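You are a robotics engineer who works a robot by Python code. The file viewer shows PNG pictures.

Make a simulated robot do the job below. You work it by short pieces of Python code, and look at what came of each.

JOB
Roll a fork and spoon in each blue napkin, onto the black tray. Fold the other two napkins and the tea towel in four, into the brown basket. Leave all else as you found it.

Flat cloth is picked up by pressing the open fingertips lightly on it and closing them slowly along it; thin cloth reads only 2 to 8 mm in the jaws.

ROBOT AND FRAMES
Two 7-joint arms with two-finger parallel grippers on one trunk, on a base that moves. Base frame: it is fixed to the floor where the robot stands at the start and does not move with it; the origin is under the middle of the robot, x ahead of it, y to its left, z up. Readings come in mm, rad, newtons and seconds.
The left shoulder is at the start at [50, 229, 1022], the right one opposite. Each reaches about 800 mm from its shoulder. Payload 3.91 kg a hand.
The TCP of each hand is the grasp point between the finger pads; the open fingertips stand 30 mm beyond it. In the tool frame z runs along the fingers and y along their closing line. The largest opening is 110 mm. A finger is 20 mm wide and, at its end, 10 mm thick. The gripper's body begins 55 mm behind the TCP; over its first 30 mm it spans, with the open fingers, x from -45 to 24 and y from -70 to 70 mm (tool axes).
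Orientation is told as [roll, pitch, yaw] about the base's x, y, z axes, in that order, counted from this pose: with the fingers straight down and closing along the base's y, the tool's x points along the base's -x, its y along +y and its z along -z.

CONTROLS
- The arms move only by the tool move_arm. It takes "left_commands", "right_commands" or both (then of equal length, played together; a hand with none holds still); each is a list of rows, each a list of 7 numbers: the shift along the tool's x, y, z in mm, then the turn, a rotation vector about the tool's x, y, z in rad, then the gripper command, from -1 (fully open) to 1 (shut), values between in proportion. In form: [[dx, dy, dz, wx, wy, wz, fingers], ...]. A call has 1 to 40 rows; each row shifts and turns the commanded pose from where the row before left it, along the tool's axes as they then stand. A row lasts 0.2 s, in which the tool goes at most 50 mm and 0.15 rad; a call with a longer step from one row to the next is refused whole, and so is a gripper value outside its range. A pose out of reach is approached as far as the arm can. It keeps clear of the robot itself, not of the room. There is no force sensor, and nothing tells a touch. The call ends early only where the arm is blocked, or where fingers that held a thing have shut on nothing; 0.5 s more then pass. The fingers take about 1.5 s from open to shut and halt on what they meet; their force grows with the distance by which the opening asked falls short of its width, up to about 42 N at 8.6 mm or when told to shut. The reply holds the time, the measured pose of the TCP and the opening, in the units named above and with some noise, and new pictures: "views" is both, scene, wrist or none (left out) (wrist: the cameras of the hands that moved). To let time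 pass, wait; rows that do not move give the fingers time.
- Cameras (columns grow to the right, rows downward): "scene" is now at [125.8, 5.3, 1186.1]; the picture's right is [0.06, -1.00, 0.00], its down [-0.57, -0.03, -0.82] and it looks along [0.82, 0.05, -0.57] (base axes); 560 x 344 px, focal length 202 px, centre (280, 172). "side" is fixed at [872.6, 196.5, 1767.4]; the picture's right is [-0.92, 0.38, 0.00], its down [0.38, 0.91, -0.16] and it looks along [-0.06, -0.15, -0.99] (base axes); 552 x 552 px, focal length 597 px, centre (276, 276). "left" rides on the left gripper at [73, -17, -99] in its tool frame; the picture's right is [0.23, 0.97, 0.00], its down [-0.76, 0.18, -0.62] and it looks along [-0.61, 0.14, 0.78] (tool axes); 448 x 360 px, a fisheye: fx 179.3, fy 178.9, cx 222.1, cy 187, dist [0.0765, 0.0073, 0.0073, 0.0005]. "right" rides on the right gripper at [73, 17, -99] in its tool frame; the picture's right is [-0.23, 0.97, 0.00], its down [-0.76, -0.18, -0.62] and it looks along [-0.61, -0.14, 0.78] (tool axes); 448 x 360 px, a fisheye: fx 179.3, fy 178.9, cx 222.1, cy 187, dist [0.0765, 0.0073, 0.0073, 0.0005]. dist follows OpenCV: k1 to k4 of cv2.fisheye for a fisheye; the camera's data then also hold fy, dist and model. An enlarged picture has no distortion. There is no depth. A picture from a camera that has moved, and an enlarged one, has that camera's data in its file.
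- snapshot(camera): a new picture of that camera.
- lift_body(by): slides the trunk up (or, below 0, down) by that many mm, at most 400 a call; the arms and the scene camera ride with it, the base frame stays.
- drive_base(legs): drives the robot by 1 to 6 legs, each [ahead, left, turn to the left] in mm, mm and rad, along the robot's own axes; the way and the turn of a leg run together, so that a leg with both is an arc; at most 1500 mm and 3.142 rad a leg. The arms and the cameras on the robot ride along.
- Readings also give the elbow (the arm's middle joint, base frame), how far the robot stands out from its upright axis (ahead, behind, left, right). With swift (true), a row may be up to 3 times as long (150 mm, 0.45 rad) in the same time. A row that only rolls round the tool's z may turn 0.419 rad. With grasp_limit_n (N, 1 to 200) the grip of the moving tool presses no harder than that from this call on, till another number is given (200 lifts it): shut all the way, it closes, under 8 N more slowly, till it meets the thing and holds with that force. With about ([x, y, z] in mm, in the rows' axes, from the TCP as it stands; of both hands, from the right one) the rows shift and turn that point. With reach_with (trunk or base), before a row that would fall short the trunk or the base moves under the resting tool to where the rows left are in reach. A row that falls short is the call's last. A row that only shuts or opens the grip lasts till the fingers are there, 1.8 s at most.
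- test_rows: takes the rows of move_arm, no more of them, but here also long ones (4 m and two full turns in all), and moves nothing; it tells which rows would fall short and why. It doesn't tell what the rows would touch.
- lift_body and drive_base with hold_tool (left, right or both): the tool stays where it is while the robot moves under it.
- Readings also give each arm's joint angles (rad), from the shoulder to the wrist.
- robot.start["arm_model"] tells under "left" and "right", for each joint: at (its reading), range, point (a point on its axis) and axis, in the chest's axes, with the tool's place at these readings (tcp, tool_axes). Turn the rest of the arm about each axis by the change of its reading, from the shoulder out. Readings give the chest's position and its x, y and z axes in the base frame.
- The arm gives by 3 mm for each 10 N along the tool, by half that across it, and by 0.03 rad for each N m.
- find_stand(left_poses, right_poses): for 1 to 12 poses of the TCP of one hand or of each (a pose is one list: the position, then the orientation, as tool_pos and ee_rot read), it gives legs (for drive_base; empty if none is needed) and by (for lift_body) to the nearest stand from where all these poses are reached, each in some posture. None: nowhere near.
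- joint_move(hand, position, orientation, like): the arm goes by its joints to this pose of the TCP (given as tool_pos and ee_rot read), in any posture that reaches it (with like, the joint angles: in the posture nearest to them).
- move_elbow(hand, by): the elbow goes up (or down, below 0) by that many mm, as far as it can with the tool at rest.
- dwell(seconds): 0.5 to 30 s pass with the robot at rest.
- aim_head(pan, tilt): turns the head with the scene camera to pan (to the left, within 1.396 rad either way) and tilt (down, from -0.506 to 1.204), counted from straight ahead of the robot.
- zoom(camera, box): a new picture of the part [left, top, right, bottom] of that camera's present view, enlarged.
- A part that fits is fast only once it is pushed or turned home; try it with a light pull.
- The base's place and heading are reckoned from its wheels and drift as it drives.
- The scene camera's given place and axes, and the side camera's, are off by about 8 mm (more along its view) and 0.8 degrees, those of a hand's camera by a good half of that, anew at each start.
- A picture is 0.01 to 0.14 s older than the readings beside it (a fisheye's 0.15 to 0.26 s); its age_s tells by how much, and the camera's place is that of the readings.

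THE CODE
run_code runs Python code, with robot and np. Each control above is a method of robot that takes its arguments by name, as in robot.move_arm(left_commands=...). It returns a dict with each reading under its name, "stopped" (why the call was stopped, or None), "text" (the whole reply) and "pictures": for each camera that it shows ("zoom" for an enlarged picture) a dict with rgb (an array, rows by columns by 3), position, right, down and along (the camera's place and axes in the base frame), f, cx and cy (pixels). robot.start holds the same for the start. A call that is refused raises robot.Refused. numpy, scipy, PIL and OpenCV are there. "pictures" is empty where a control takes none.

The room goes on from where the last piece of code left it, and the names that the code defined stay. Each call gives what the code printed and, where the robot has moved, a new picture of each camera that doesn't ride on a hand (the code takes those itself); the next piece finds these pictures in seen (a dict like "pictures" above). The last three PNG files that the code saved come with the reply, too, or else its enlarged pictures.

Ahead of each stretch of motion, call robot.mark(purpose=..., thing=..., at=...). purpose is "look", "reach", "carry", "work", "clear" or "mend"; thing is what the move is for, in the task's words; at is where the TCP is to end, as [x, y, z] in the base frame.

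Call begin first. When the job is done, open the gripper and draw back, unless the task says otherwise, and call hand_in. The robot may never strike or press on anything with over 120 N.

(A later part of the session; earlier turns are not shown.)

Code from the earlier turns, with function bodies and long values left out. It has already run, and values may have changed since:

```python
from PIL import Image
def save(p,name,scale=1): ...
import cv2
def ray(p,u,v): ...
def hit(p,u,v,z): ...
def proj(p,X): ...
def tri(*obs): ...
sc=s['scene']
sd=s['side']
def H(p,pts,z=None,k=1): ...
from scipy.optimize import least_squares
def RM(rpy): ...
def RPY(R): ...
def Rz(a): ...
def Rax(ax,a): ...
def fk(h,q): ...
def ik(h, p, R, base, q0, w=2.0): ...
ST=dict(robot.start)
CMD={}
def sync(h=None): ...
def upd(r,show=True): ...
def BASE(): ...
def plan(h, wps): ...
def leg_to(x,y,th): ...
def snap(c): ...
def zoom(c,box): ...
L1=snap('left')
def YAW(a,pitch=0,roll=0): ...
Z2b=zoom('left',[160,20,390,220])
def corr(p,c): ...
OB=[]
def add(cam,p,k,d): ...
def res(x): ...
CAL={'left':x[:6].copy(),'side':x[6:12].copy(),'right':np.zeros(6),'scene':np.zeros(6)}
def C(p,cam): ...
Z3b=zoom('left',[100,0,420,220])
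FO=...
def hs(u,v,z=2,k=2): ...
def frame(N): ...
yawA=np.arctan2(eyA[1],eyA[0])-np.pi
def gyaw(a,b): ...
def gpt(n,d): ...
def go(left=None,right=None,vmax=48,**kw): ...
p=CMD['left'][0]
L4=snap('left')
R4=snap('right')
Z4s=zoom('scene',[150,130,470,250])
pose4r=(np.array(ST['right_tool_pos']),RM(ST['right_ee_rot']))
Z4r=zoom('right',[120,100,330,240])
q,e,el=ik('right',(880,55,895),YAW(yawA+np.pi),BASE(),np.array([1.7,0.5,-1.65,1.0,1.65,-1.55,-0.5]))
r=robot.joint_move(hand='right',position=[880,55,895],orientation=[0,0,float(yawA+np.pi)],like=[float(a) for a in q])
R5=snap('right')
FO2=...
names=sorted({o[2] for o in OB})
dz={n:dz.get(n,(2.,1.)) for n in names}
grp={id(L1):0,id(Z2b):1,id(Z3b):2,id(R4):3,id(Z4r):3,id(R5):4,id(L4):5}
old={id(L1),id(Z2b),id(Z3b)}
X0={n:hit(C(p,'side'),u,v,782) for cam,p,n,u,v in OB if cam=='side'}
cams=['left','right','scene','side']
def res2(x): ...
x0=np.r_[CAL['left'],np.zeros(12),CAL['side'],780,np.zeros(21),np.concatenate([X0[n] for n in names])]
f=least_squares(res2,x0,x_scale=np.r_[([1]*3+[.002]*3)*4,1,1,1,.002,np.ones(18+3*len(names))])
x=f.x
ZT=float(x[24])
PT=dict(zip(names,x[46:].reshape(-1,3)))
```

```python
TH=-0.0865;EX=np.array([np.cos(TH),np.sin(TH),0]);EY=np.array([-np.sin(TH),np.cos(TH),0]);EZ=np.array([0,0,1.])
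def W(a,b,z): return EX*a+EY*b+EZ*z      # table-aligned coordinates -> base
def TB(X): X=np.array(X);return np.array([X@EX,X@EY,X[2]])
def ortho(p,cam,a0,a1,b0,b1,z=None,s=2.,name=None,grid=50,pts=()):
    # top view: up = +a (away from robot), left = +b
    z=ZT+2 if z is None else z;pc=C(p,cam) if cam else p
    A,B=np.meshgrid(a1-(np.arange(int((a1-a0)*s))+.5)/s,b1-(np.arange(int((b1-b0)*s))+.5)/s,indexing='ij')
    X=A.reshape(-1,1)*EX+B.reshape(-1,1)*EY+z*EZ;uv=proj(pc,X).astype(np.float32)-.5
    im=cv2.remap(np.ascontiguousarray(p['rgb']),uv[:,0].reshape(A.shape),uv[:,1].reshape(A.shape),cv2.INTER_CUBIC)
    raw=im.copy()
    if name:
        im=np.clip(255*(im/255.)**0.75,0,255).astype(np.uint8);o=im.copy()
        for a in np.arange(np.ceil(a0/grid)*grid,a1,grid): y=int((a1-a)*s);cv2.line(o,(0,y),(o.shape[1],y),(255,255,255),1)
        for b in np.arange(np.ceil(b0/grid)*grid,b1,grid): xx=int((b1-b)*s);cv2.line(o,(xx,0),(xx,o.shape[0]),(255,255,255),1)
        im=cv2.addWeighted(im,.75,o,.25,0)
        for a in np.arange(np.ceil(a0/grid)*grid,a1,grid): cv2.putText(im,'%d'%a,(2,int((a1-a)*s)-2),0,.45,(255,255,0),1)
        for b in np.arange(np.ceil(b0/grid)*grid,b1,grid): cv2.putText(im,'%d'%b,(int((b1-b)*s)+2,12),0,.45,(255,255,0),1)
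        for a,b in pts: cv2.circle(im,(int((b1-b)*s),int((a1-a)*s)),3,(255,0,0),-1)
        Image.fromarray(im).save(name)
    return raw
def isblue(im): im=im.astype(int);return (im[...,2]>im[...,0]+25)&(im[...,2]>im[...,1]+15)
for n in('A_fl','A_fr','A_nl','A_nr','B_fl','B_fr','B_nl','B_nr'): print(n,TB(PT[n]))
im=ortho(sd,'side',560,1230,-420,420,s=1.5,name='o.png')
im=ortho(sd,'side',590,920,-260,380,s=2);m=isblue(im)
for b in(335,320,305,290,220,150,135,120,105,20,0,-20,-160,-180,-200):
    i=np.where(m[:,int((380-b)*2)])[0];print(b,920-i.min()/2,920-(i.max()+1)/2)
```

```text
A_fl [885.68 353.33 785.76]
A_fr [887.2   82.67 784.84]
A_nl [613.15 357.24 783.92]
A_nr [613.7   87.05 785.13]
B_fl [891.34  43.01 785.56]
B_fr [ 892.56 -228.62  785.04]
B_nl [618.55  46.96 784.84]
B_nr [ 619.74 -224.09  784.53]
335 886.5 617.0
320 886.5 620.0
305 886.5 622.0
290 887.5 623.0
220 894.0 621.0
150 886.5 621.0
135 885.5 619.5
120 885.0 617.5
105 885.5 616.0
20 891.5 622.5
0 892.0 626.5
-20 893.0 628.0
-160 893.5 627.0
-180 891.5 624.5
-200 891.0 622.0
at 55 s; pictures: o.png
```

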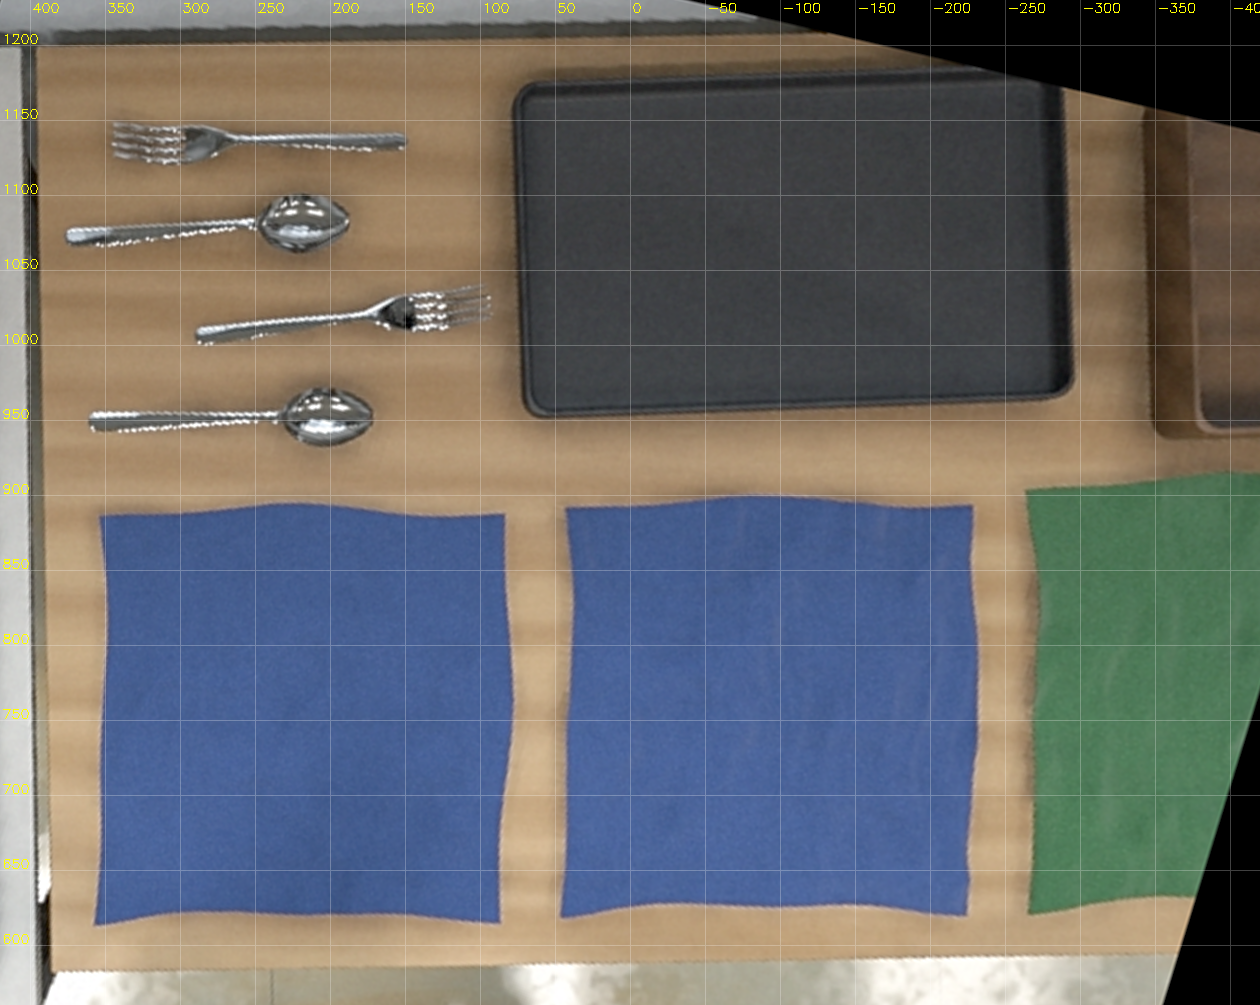

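```python
RL=YAW(TH-np.pi/2);RR=YAW(TH+np.pi/2)
def rep():
    for h in('left','right'): print(h,TB(ST[h+'_tool_pos']),'cmd',TB(CMD[h][0]),'w',ST[h+'_grip_width'])
robot.mark(purpose='reach',thing='far edge of left blue napkin',at=list(W(862,219,812)))
r=go(left=[(W(862,307,840),RL,32,5),(W(862,307,818),None,32,2),(W(862,307,811.5),None,32,3)],right=[(W(862,131,840),RR,32,5),(W(862,131,818),None,32,2),(W(862,131,811.5),None,32,3)],show=False);rep()
def two(name='h.png',box=[150,90,310,210],k=1.3):
    a=zoom('left',box);b=zoom('right',box);im=np.hstack([a['rgb'],b['rgb']]);im=np.clip(255*(im/255.)**0.7,0,255);save({'rgb':im},name,k);return a,b
two();
```

```text
left [861.83 306.7  812.3 ] cmd [862.  307.  811.5] w 32.3
right [862.32 130.89 813.4 ] cmd [862.  131.  811.5] w 31.6
at 57 s; pictures: scene, side, h.png
```

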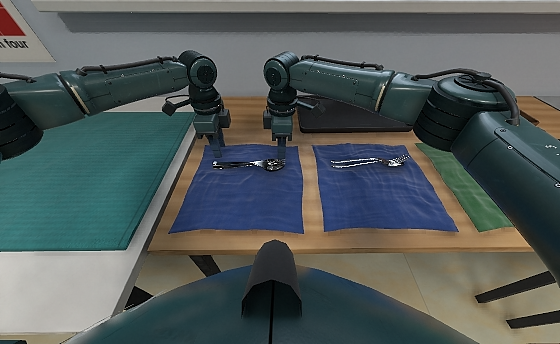

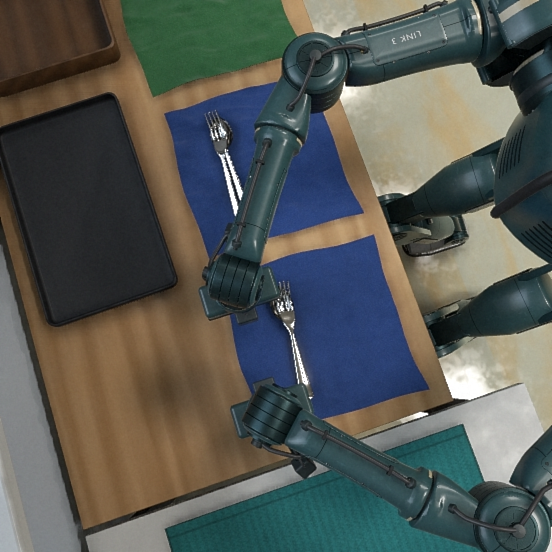

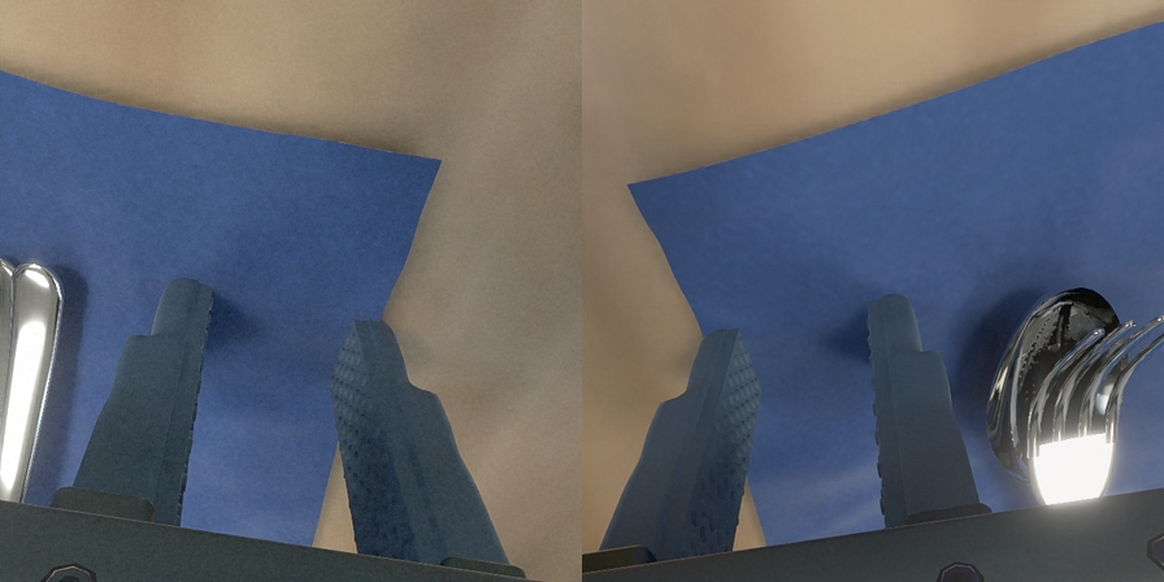

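```python
robot.mark(purpose='work',thing='roll left blue napkin: first flap over the cutlery',at=list(W(850,219,812)))
r=go(left=[(W(860,307,810.3),None,27,1),(W(850,307,810.3),None,0,6),(None,None,0,1)],right=[(W(860,131,811.3),None,27,1),(W(850,131,811.3),None,0,6),(None,None,0,1)],show=False);rep()
two();
```

```text
left [850.89 306.66 812.2 ] cmd [850.  307.  810.3] w 6.1
right [850.47 130.96 813.6 ] cmd [850.  131.  811.3] w 1.7
at 64 s; pictures: scene, side, h.png
```

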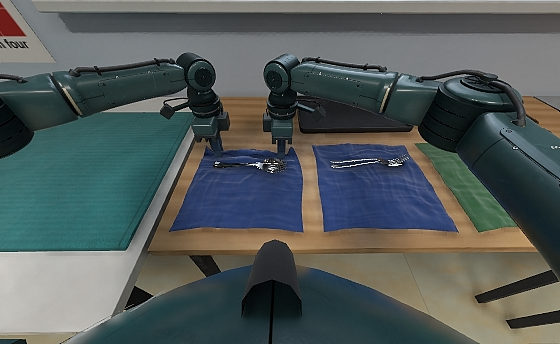

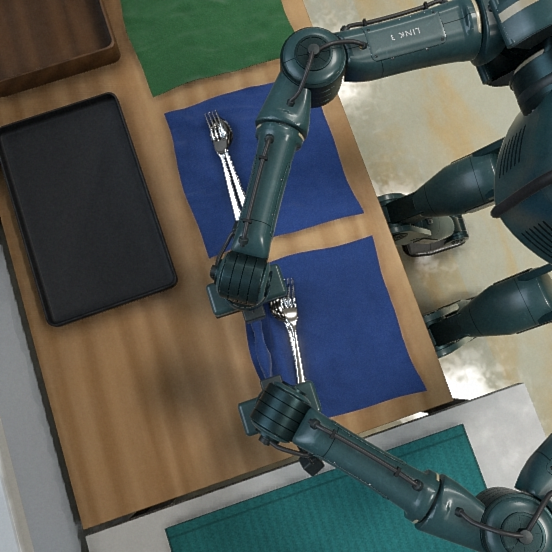

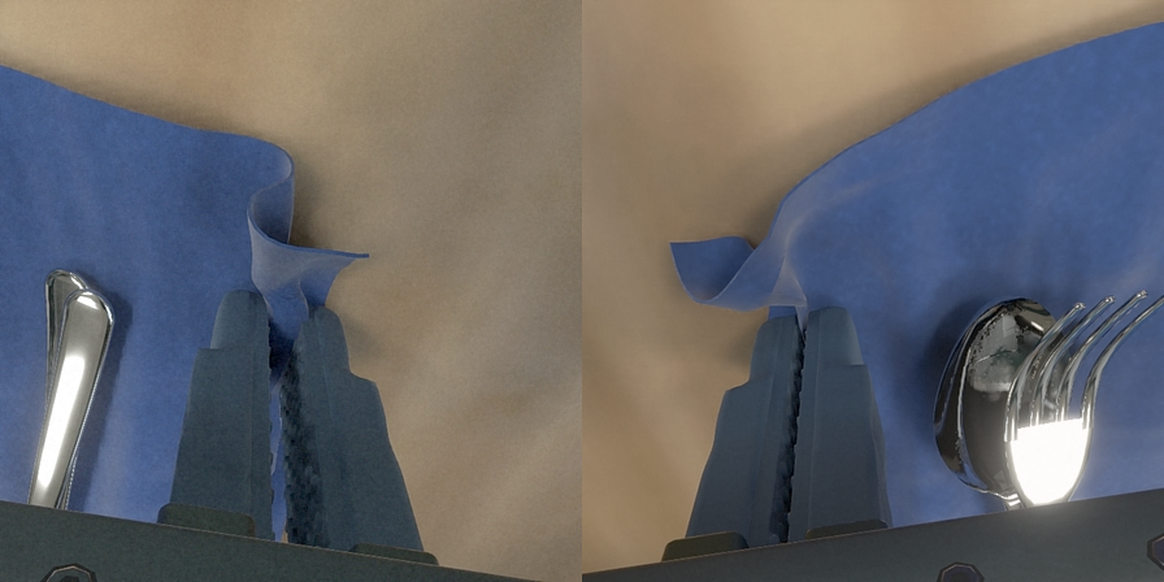

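```python
def TP(a,b,z,R): return W(a,b,z)-30*R[:,2]   # TCP for a fingertip place
def TL(t,R): return Rax(EY,-t)@R              # t>0: fingers point away from the robot
def wp(a,b,z,R,w,n): return (TP(a,b,z,R),R,w,n)
r=go(left=[wp(846,307,797,TL(.08,RL),0,2),wp(828,307,815,TL(.3,RL),0,3),wp(803,307,817,TL(.55,RL),0,3),wp(785,307,808,TL(.7,RL),0,3)],
     right=[wp(847,131,798,TL(.08,RR),0,2),wp(830,131,820,TL(.3,RR),0,3),wp(806,131,825,TL(.55,RR),0,3),wp(788,131,821,TL(.7,RR),0,3)],show=False);rep()
two(box=[130,70,330,230]);save(zoom('side',[210,230,440,450]),'z2.png',1.5)
```

```text
left [765.48 306.48 831.1 ] cmd [765.67 307.   830.95] w 2.0
right [769.07 130.83 843.5 ] cmd [768.67 131.   843.95] w 1.7
at 67 s; pictures: scene, side, h.png, z2.png
```

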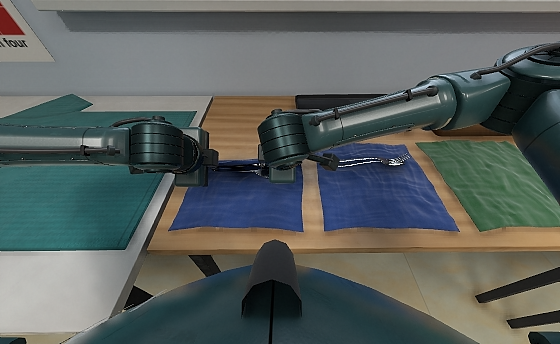

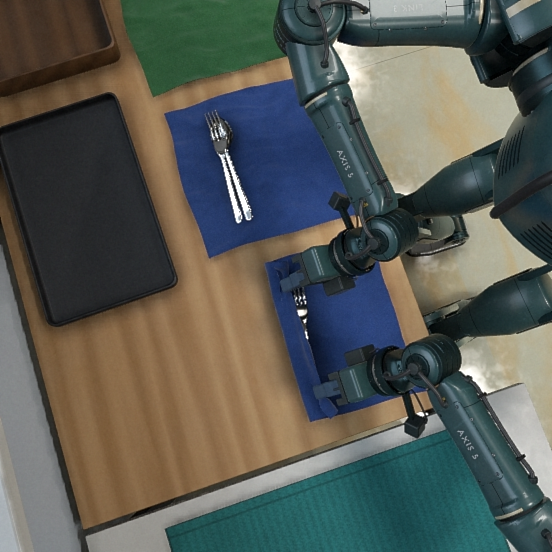

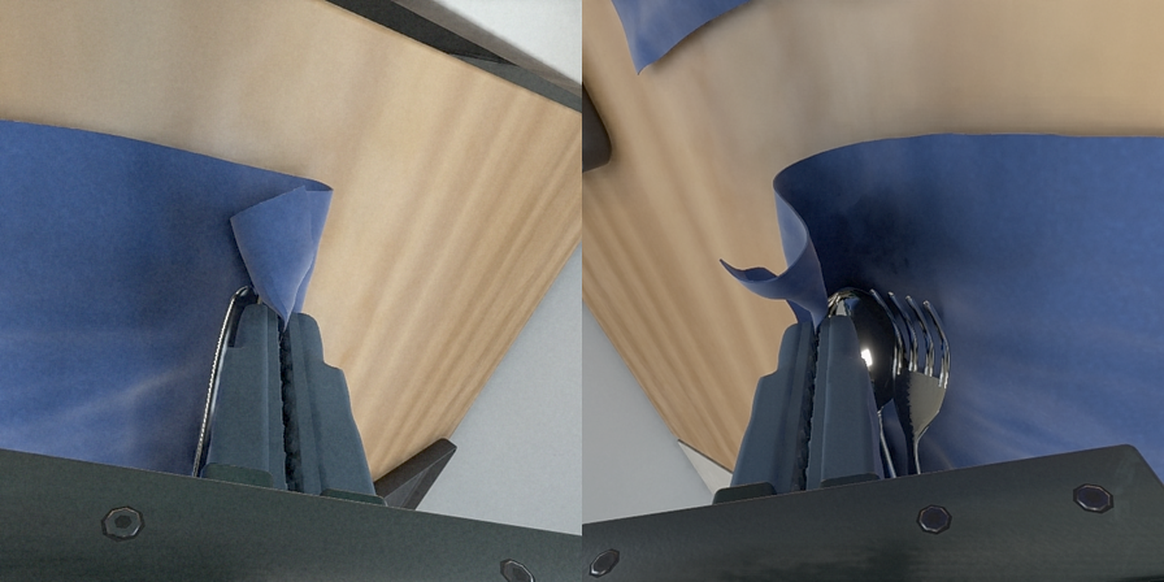

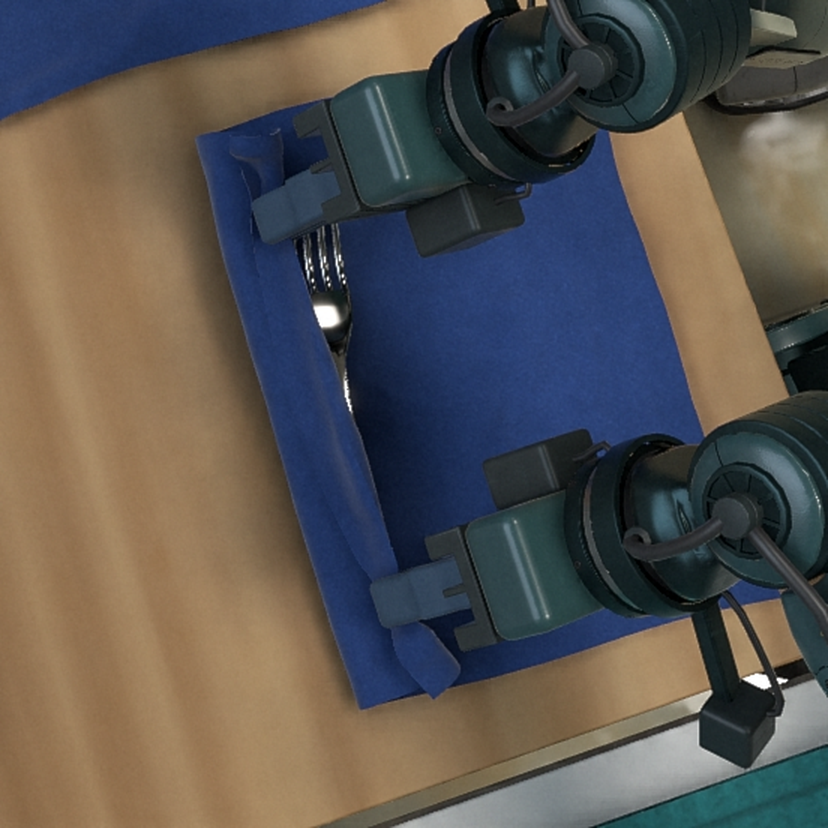

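```python
r=go(left=[wp(765,306,805,TL(.7,RL),0,2),wp(750,306,797,TL(.7,RL),0,2)],right=[wp(766,132,819,TL(.7,RR),0,2),wp(749,132,812,TL(.7,RR),0,2)],show=False);rep()
two(box=[130,70,330,230]);Zs=zoom('side',[210,230,440,450]);ortho(Zs,'side',590,920,50,390,z=ZT+10,s=2.6,name='o.png');
```

```text
left [730.72 305.77 820.1 ] cmd [730.67 306.   819.95] w 2.0
right [729.93 131.95 834.6 ] cmd [729.67 132.   834.95] w 1.7
at 68 s; pictures: scene, side, h.png, o.png
```

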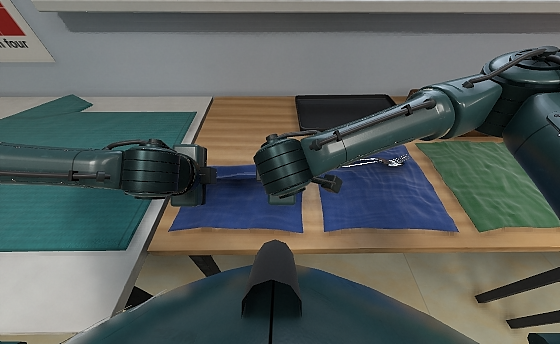

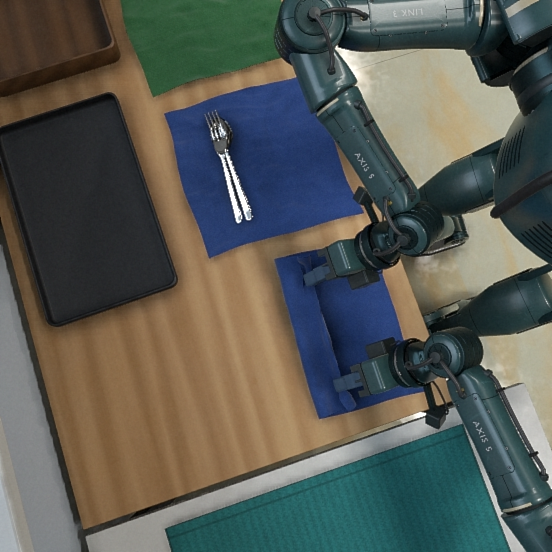

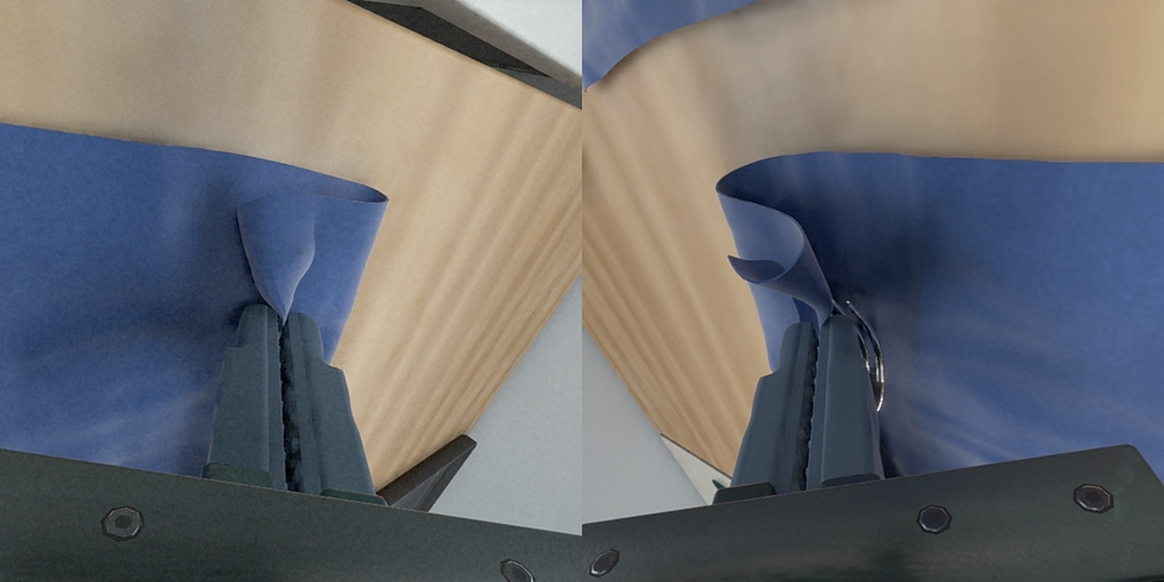

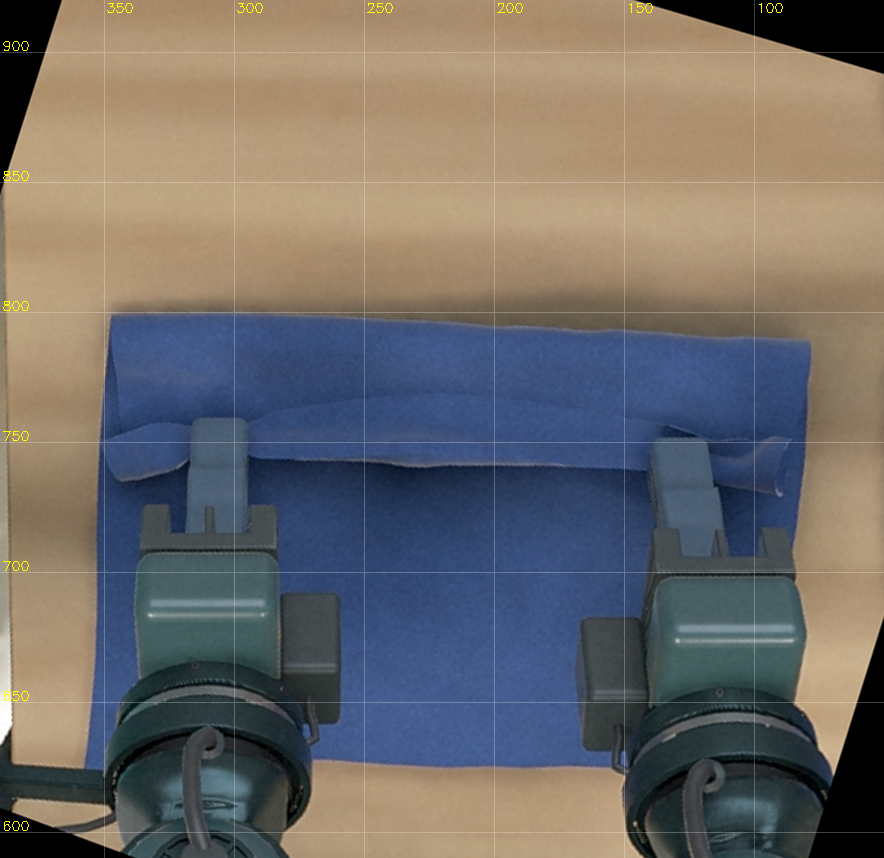

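```python
robot.mark(purpose='reach',thing='near edge of left blue napkin',at=list(W(645,219,850)))
r=go(left=[wp(755,306,803,TL(.7,RL),20,2),wp(735,306,818,TL(.7,RL),26,2),wp(690,307,830,TL(.35,RL),30,3),wp(648,307,822,RL,30,3)],
     right=[wp(754,132,818,TL(.7,RR),20,2),wp(732,132,830,TL(.7,RR),26,2),wp(690,131,835,TL(.35,RR),30,3),wp(648,131,822,RR,30,3)],show=False);rep()
two(box=[130,70,400,280]);Zs=zoom('side',[210,230,440,450]);ortho(Zs,'side',590,920,50,390,z=ZT+6,s=2.6,name='o.png');
```

```text
left [647.63 306.6  852.3 ] cmd [648. 307. 852.] w 30.3
right [648.42 130.81 852.2 ] cmd [648. 131. 852.] w 28.9
at 71 s; pictures: scene, side, h.png, o.png
```

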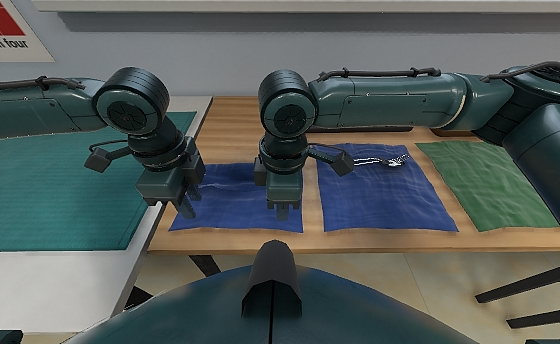

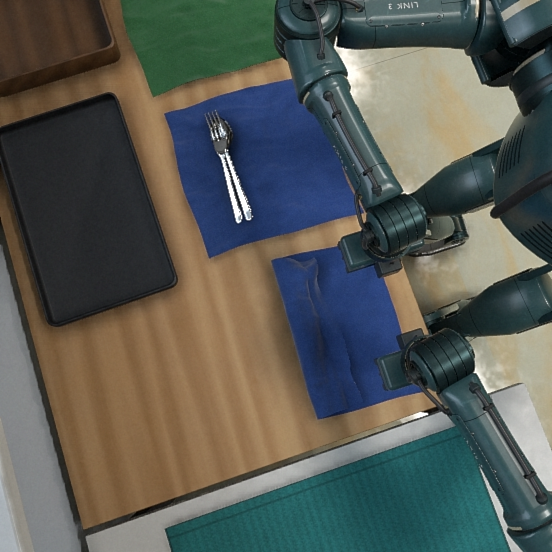

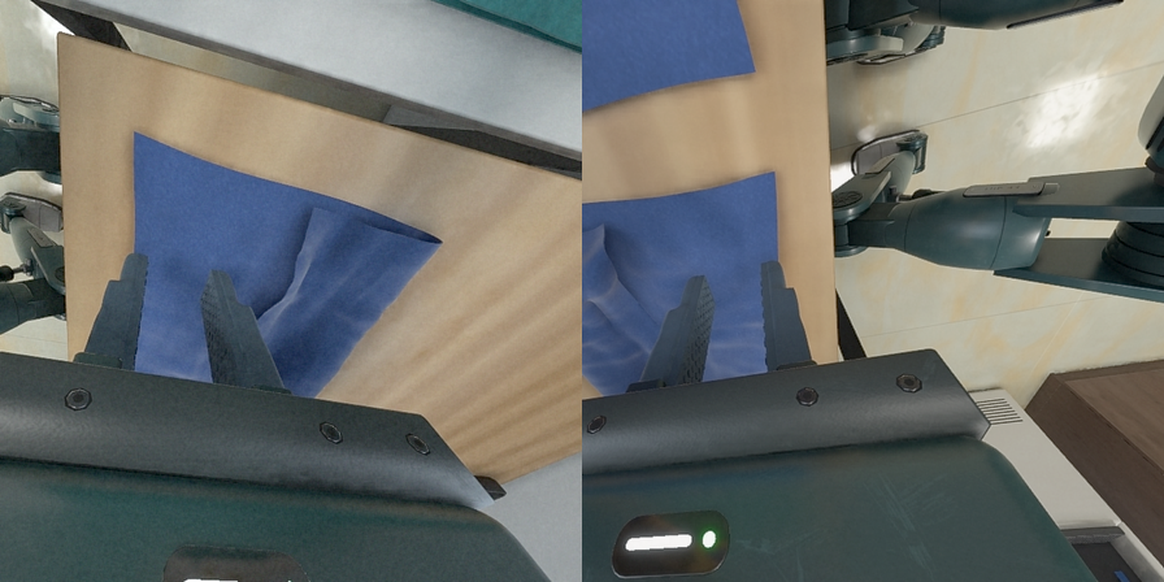

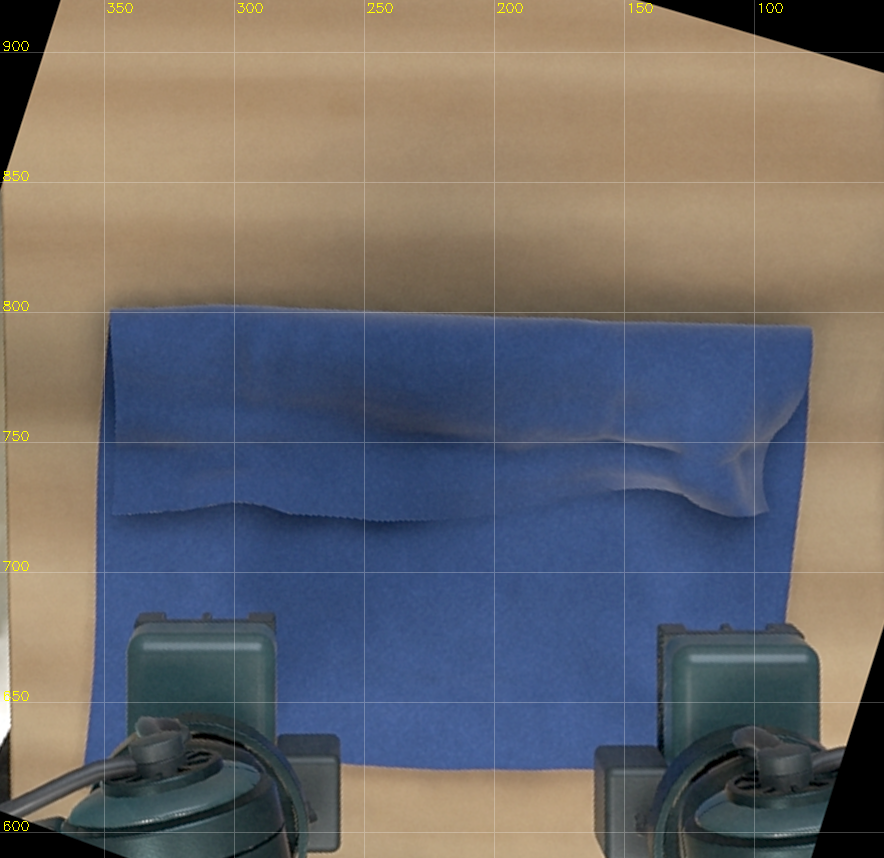

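```python
r=go(left=[(W(646.5,307,818),None,28,2),(W(646.5,307,810.5),None,28,3)],right=[(W(644,131,819),None,28,2),(W(644,131,811.5),None,28,3)],show=False);rep()
a,b=two('h0.png')
robot.mark(purpose='work',thing='roll left blue napkin: wrap the tail round the bundle',at=list(W(820,219,835)))
r=go(left=[(W(657.5,307,810.3),None,0,6),(None,None,0,1)],right=[(W(655,131,811.3),None,0,6),(None,None,0,1)],show=False);rep()
two();
```

```text
left [646.54 306.5  812.2 ] cmd [646.5 307.  810.5] w 27.2
right [644.32 130.65 811.9 ] cmd [644.  131.  811.5] w 25.8
left [657.32 306.03 812.3 ] cmd [657.5 307.  810.3] w 1.7
right [655.31 131.3  812.2 ] cmd [655.  131.  811.3] w 1.7
at 74 s; pictures: scene, side, h0.png, h.png
```

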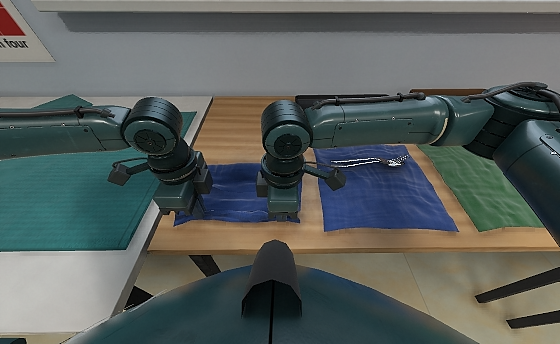

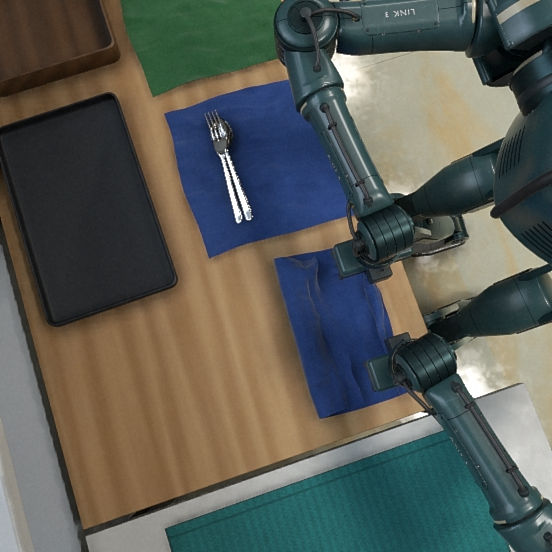

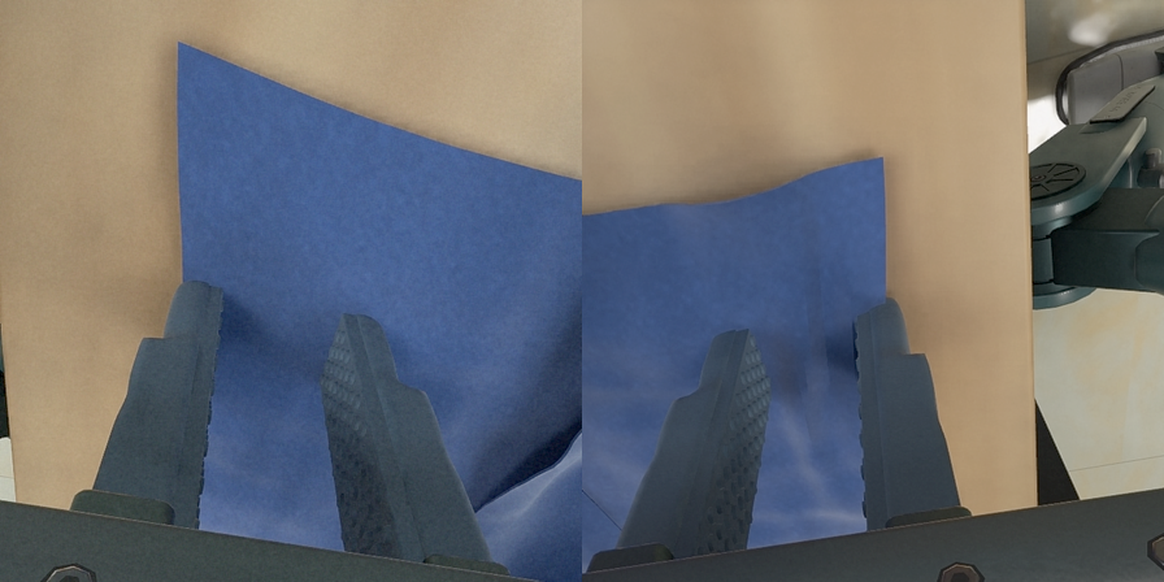

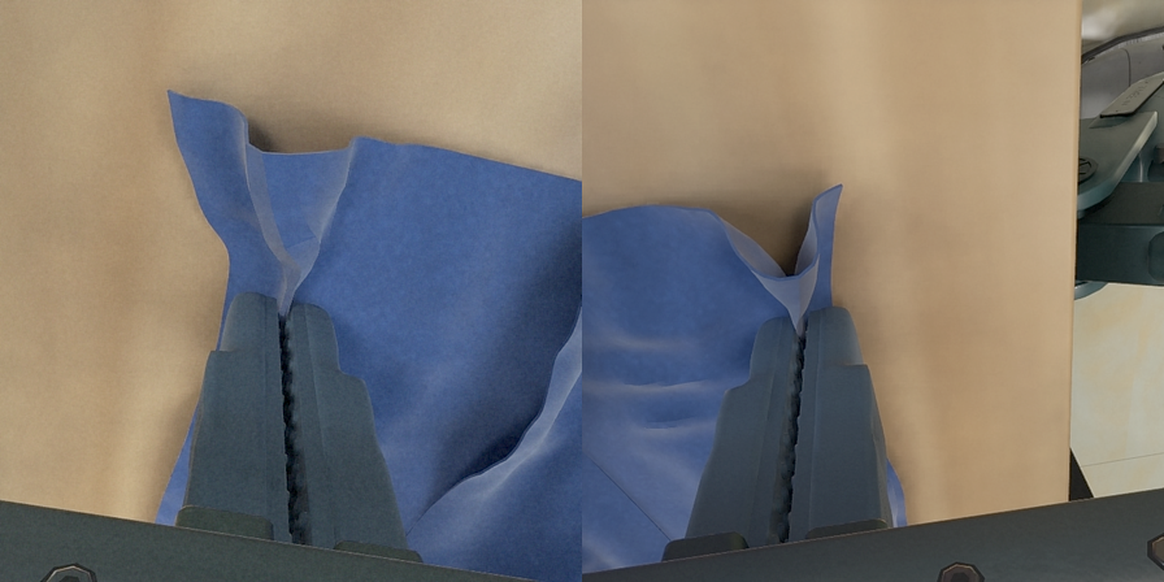

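```python
def both(L,bl,br,dz=None):
    dz=dz or [0]*len(L)
    return dict(left=[wp(a,bl,z,TL(t,RL),w,n) for (a,z,t,w,n) in L],right=[wp(a,br,z+d,TL(t,RR),w,n) for (a,z,t,w,n),d in zip(L,dz)])
r=go(**both([(661,802,0,0,2),(684,832,-.1,0,2),(730,846,-.25,0,3),(778,834,-.4,0,3),(806,812,-.45,0,3)],306,132,[0,0,0,2,6]),show=False);rep()
two(box=[130,70,330,230]);Zs=zoom('side',[210,230,440,450]);ortho(Zs,'side',590,920,50,390,z=ZT+10,s=2.6,name='o.png');save(zoom('scene',[180,130,330,220]),'z2.png',1.8)
```

```text
left [818.05 305.72 839.1 ] cmd [819.05 306.   839.01] w 1.7
right [819.43 131.18 844.9 ] cmd [819.05 132.   845.01] w 1.7
at 77 s; pictures: scene, side, h.png, o.png, z2.png
```

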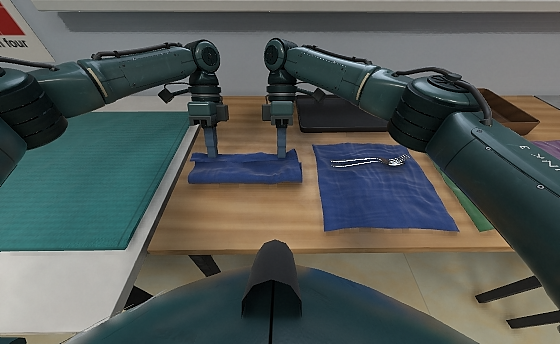

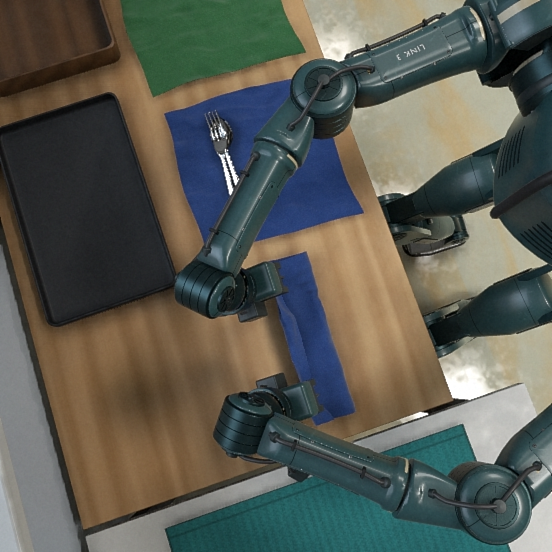

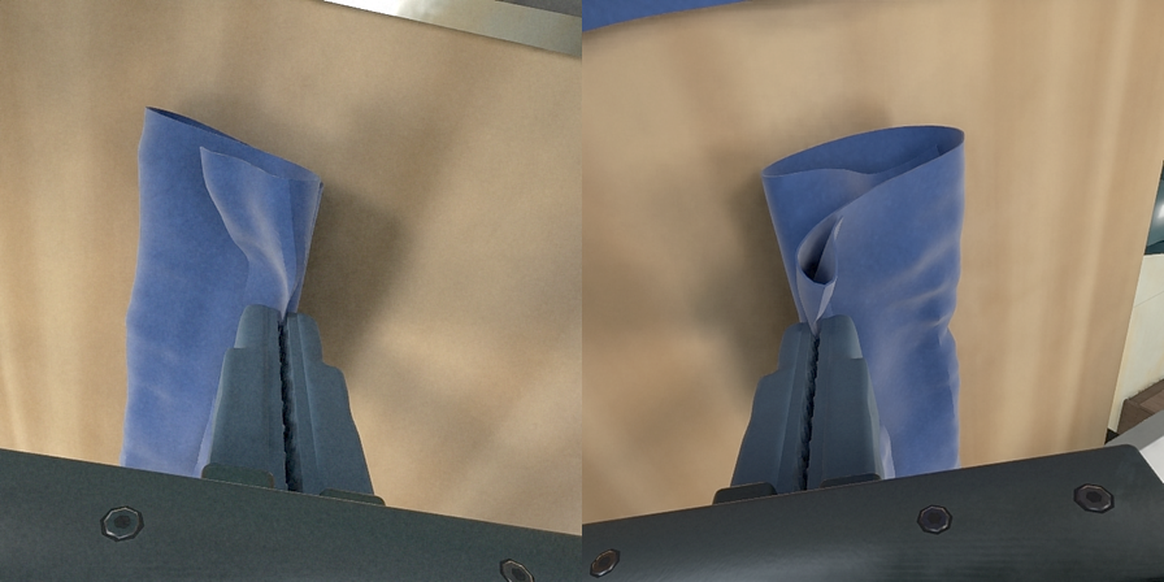

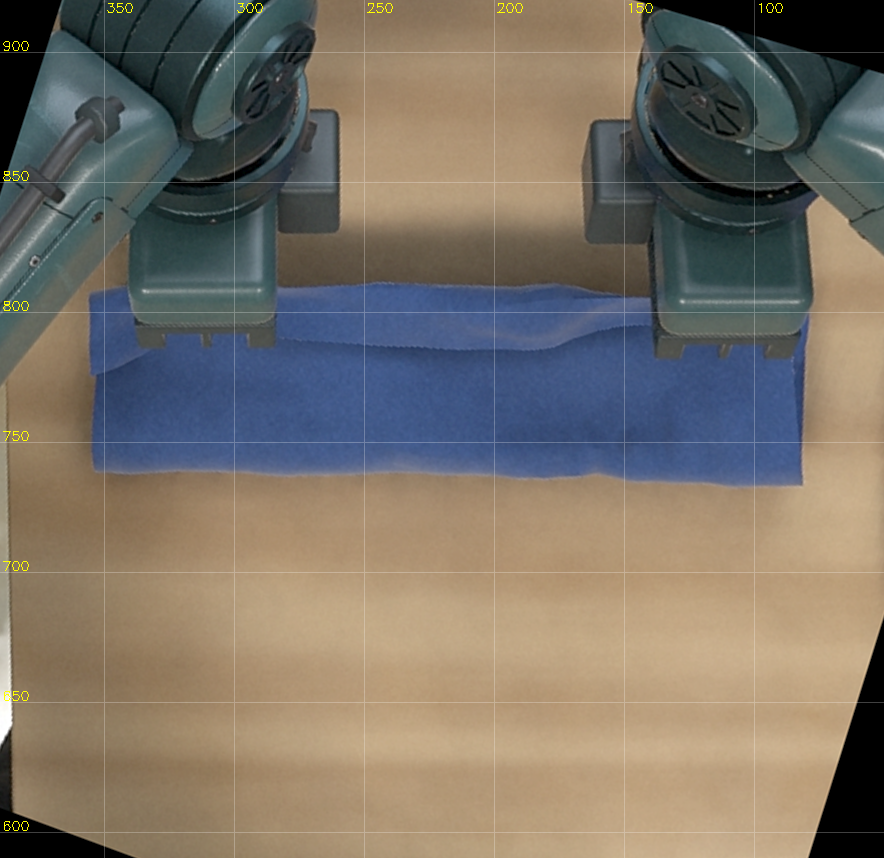

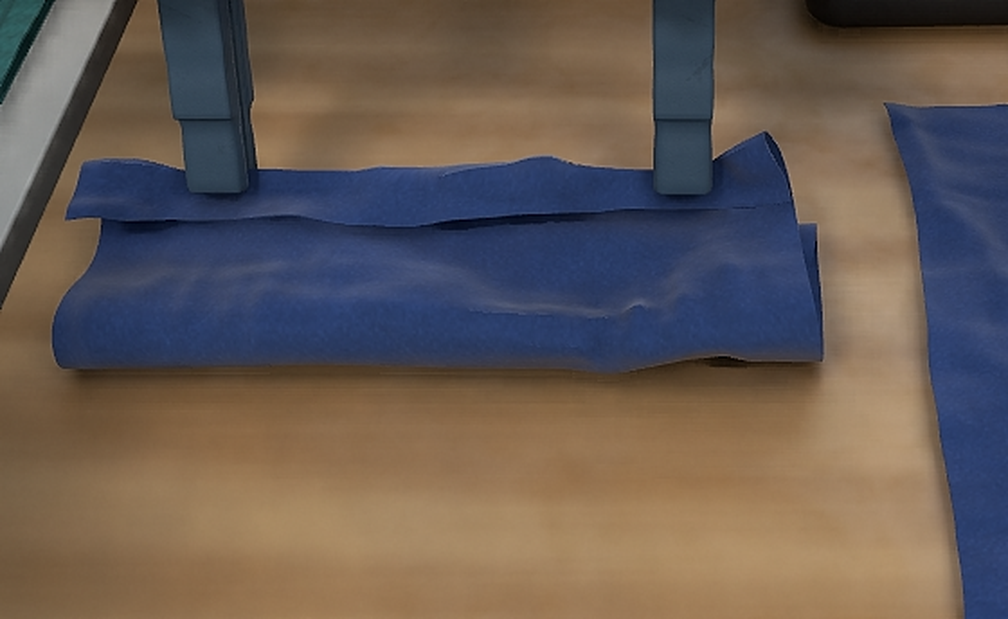

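```python
r=go(**both([(825,806,-.42,0,2),(842,799,-.38,0,2)],306,132,[6,4]),show=False);rep()
two(box=[130,70,330,230]);Zs=zoom('side',[210,230,440,450]);ortho(Zs,'side',690,920,50,390,z=ZT+10,s=2.6,name='o.png');save(zoom('scene',[180,130,330,220]),'z2.png',1.8)
```

```text
left [853.12 305.24 826.6 ] cmd [853.13 306.   826.86] w 1.7
right [853.34 131.41 830.2 ] cmd [853.13 132.   830.86] w 1.7
at 79 s; pictures: scene, side, h.png, o.png, z2.png
```

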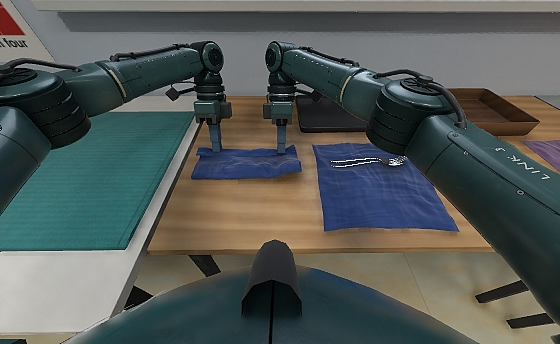

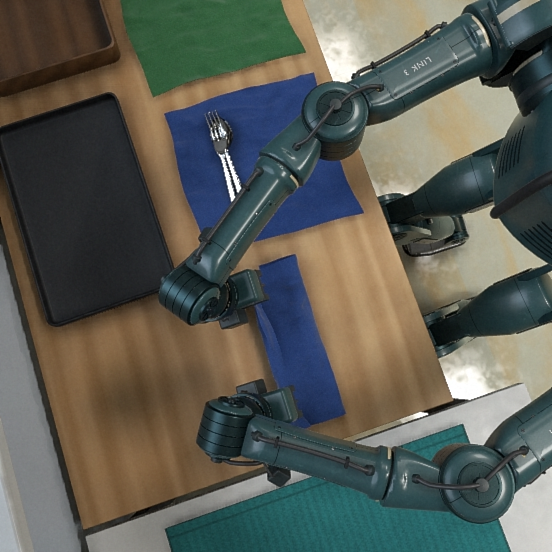

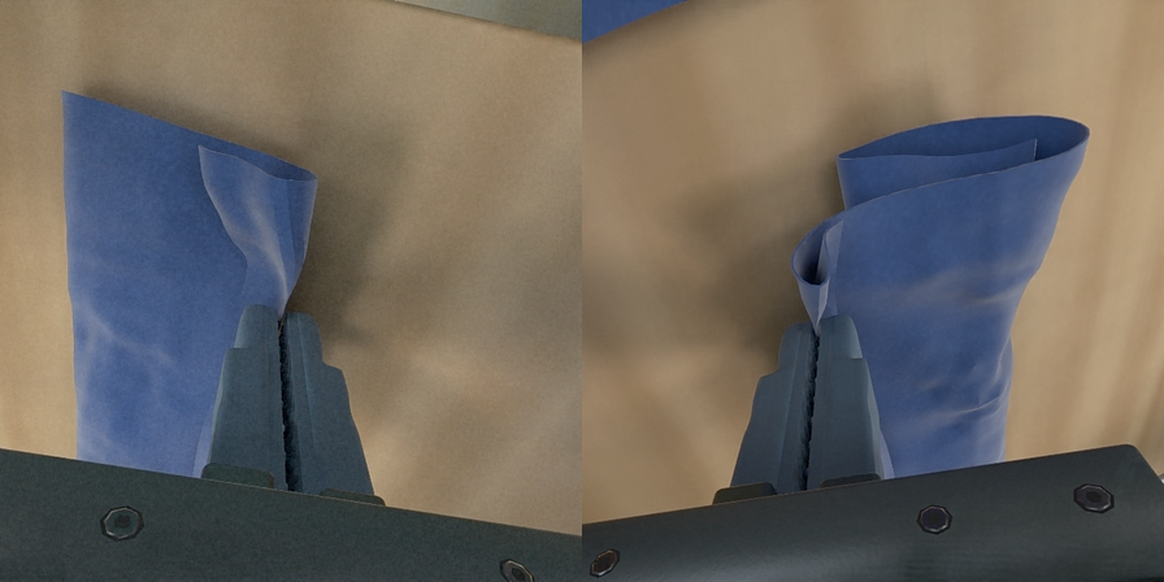

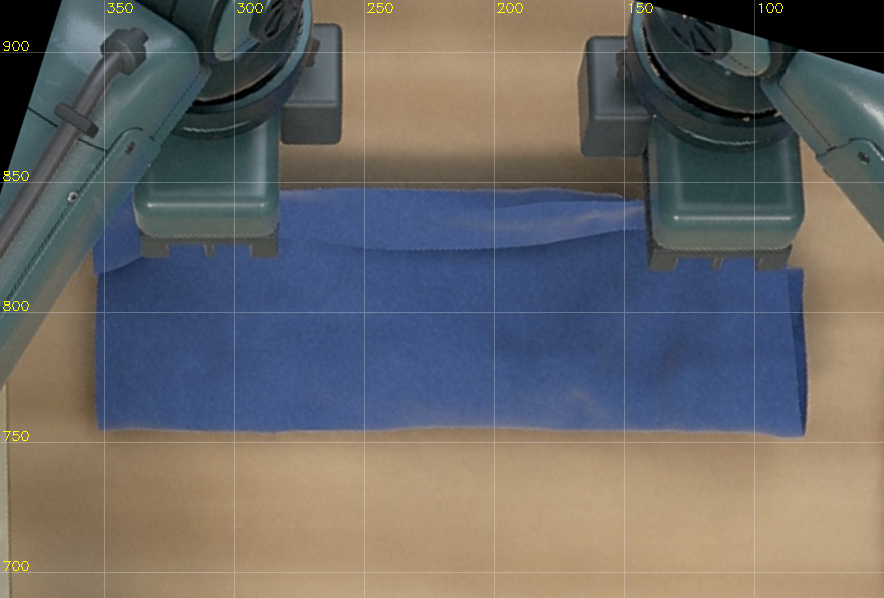

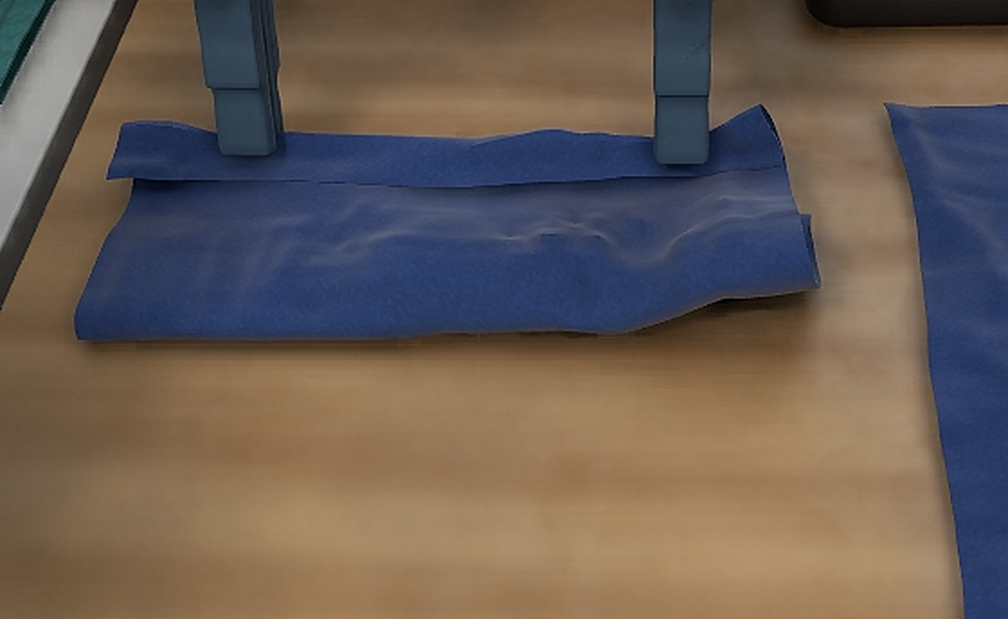

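```python
robot.mark(purpose='reach',thing='left blue napkin bundle',at=list(W(790,219,885)))
r=go(**both([(838,802,-.35,20,2),(848,822,-.25,28,2),(830,850,-.1,60,2),(795,856,0,84,3)],306,132,[4,4,0,0]),show=False);rep()
two(box=[130,70,330,230]);Zs=zoom('side',[210,230,440,450]);ortho(Zs,'side',690,920,50,390,z=ZT+8,s=2.6,name='o.png');save(zoom('scene',[180,130,330,220]),'z2.png',1.8)
```

```text
left [794.36 305.67 886.6 ] cmd [795. 306. 886.] w 84.3
right [794.81 131.46 886.  ] cmd [795. 132. 886.] w 84.3
at 81 s; pictures: scene, side, h.png, o.png, z2.png
```

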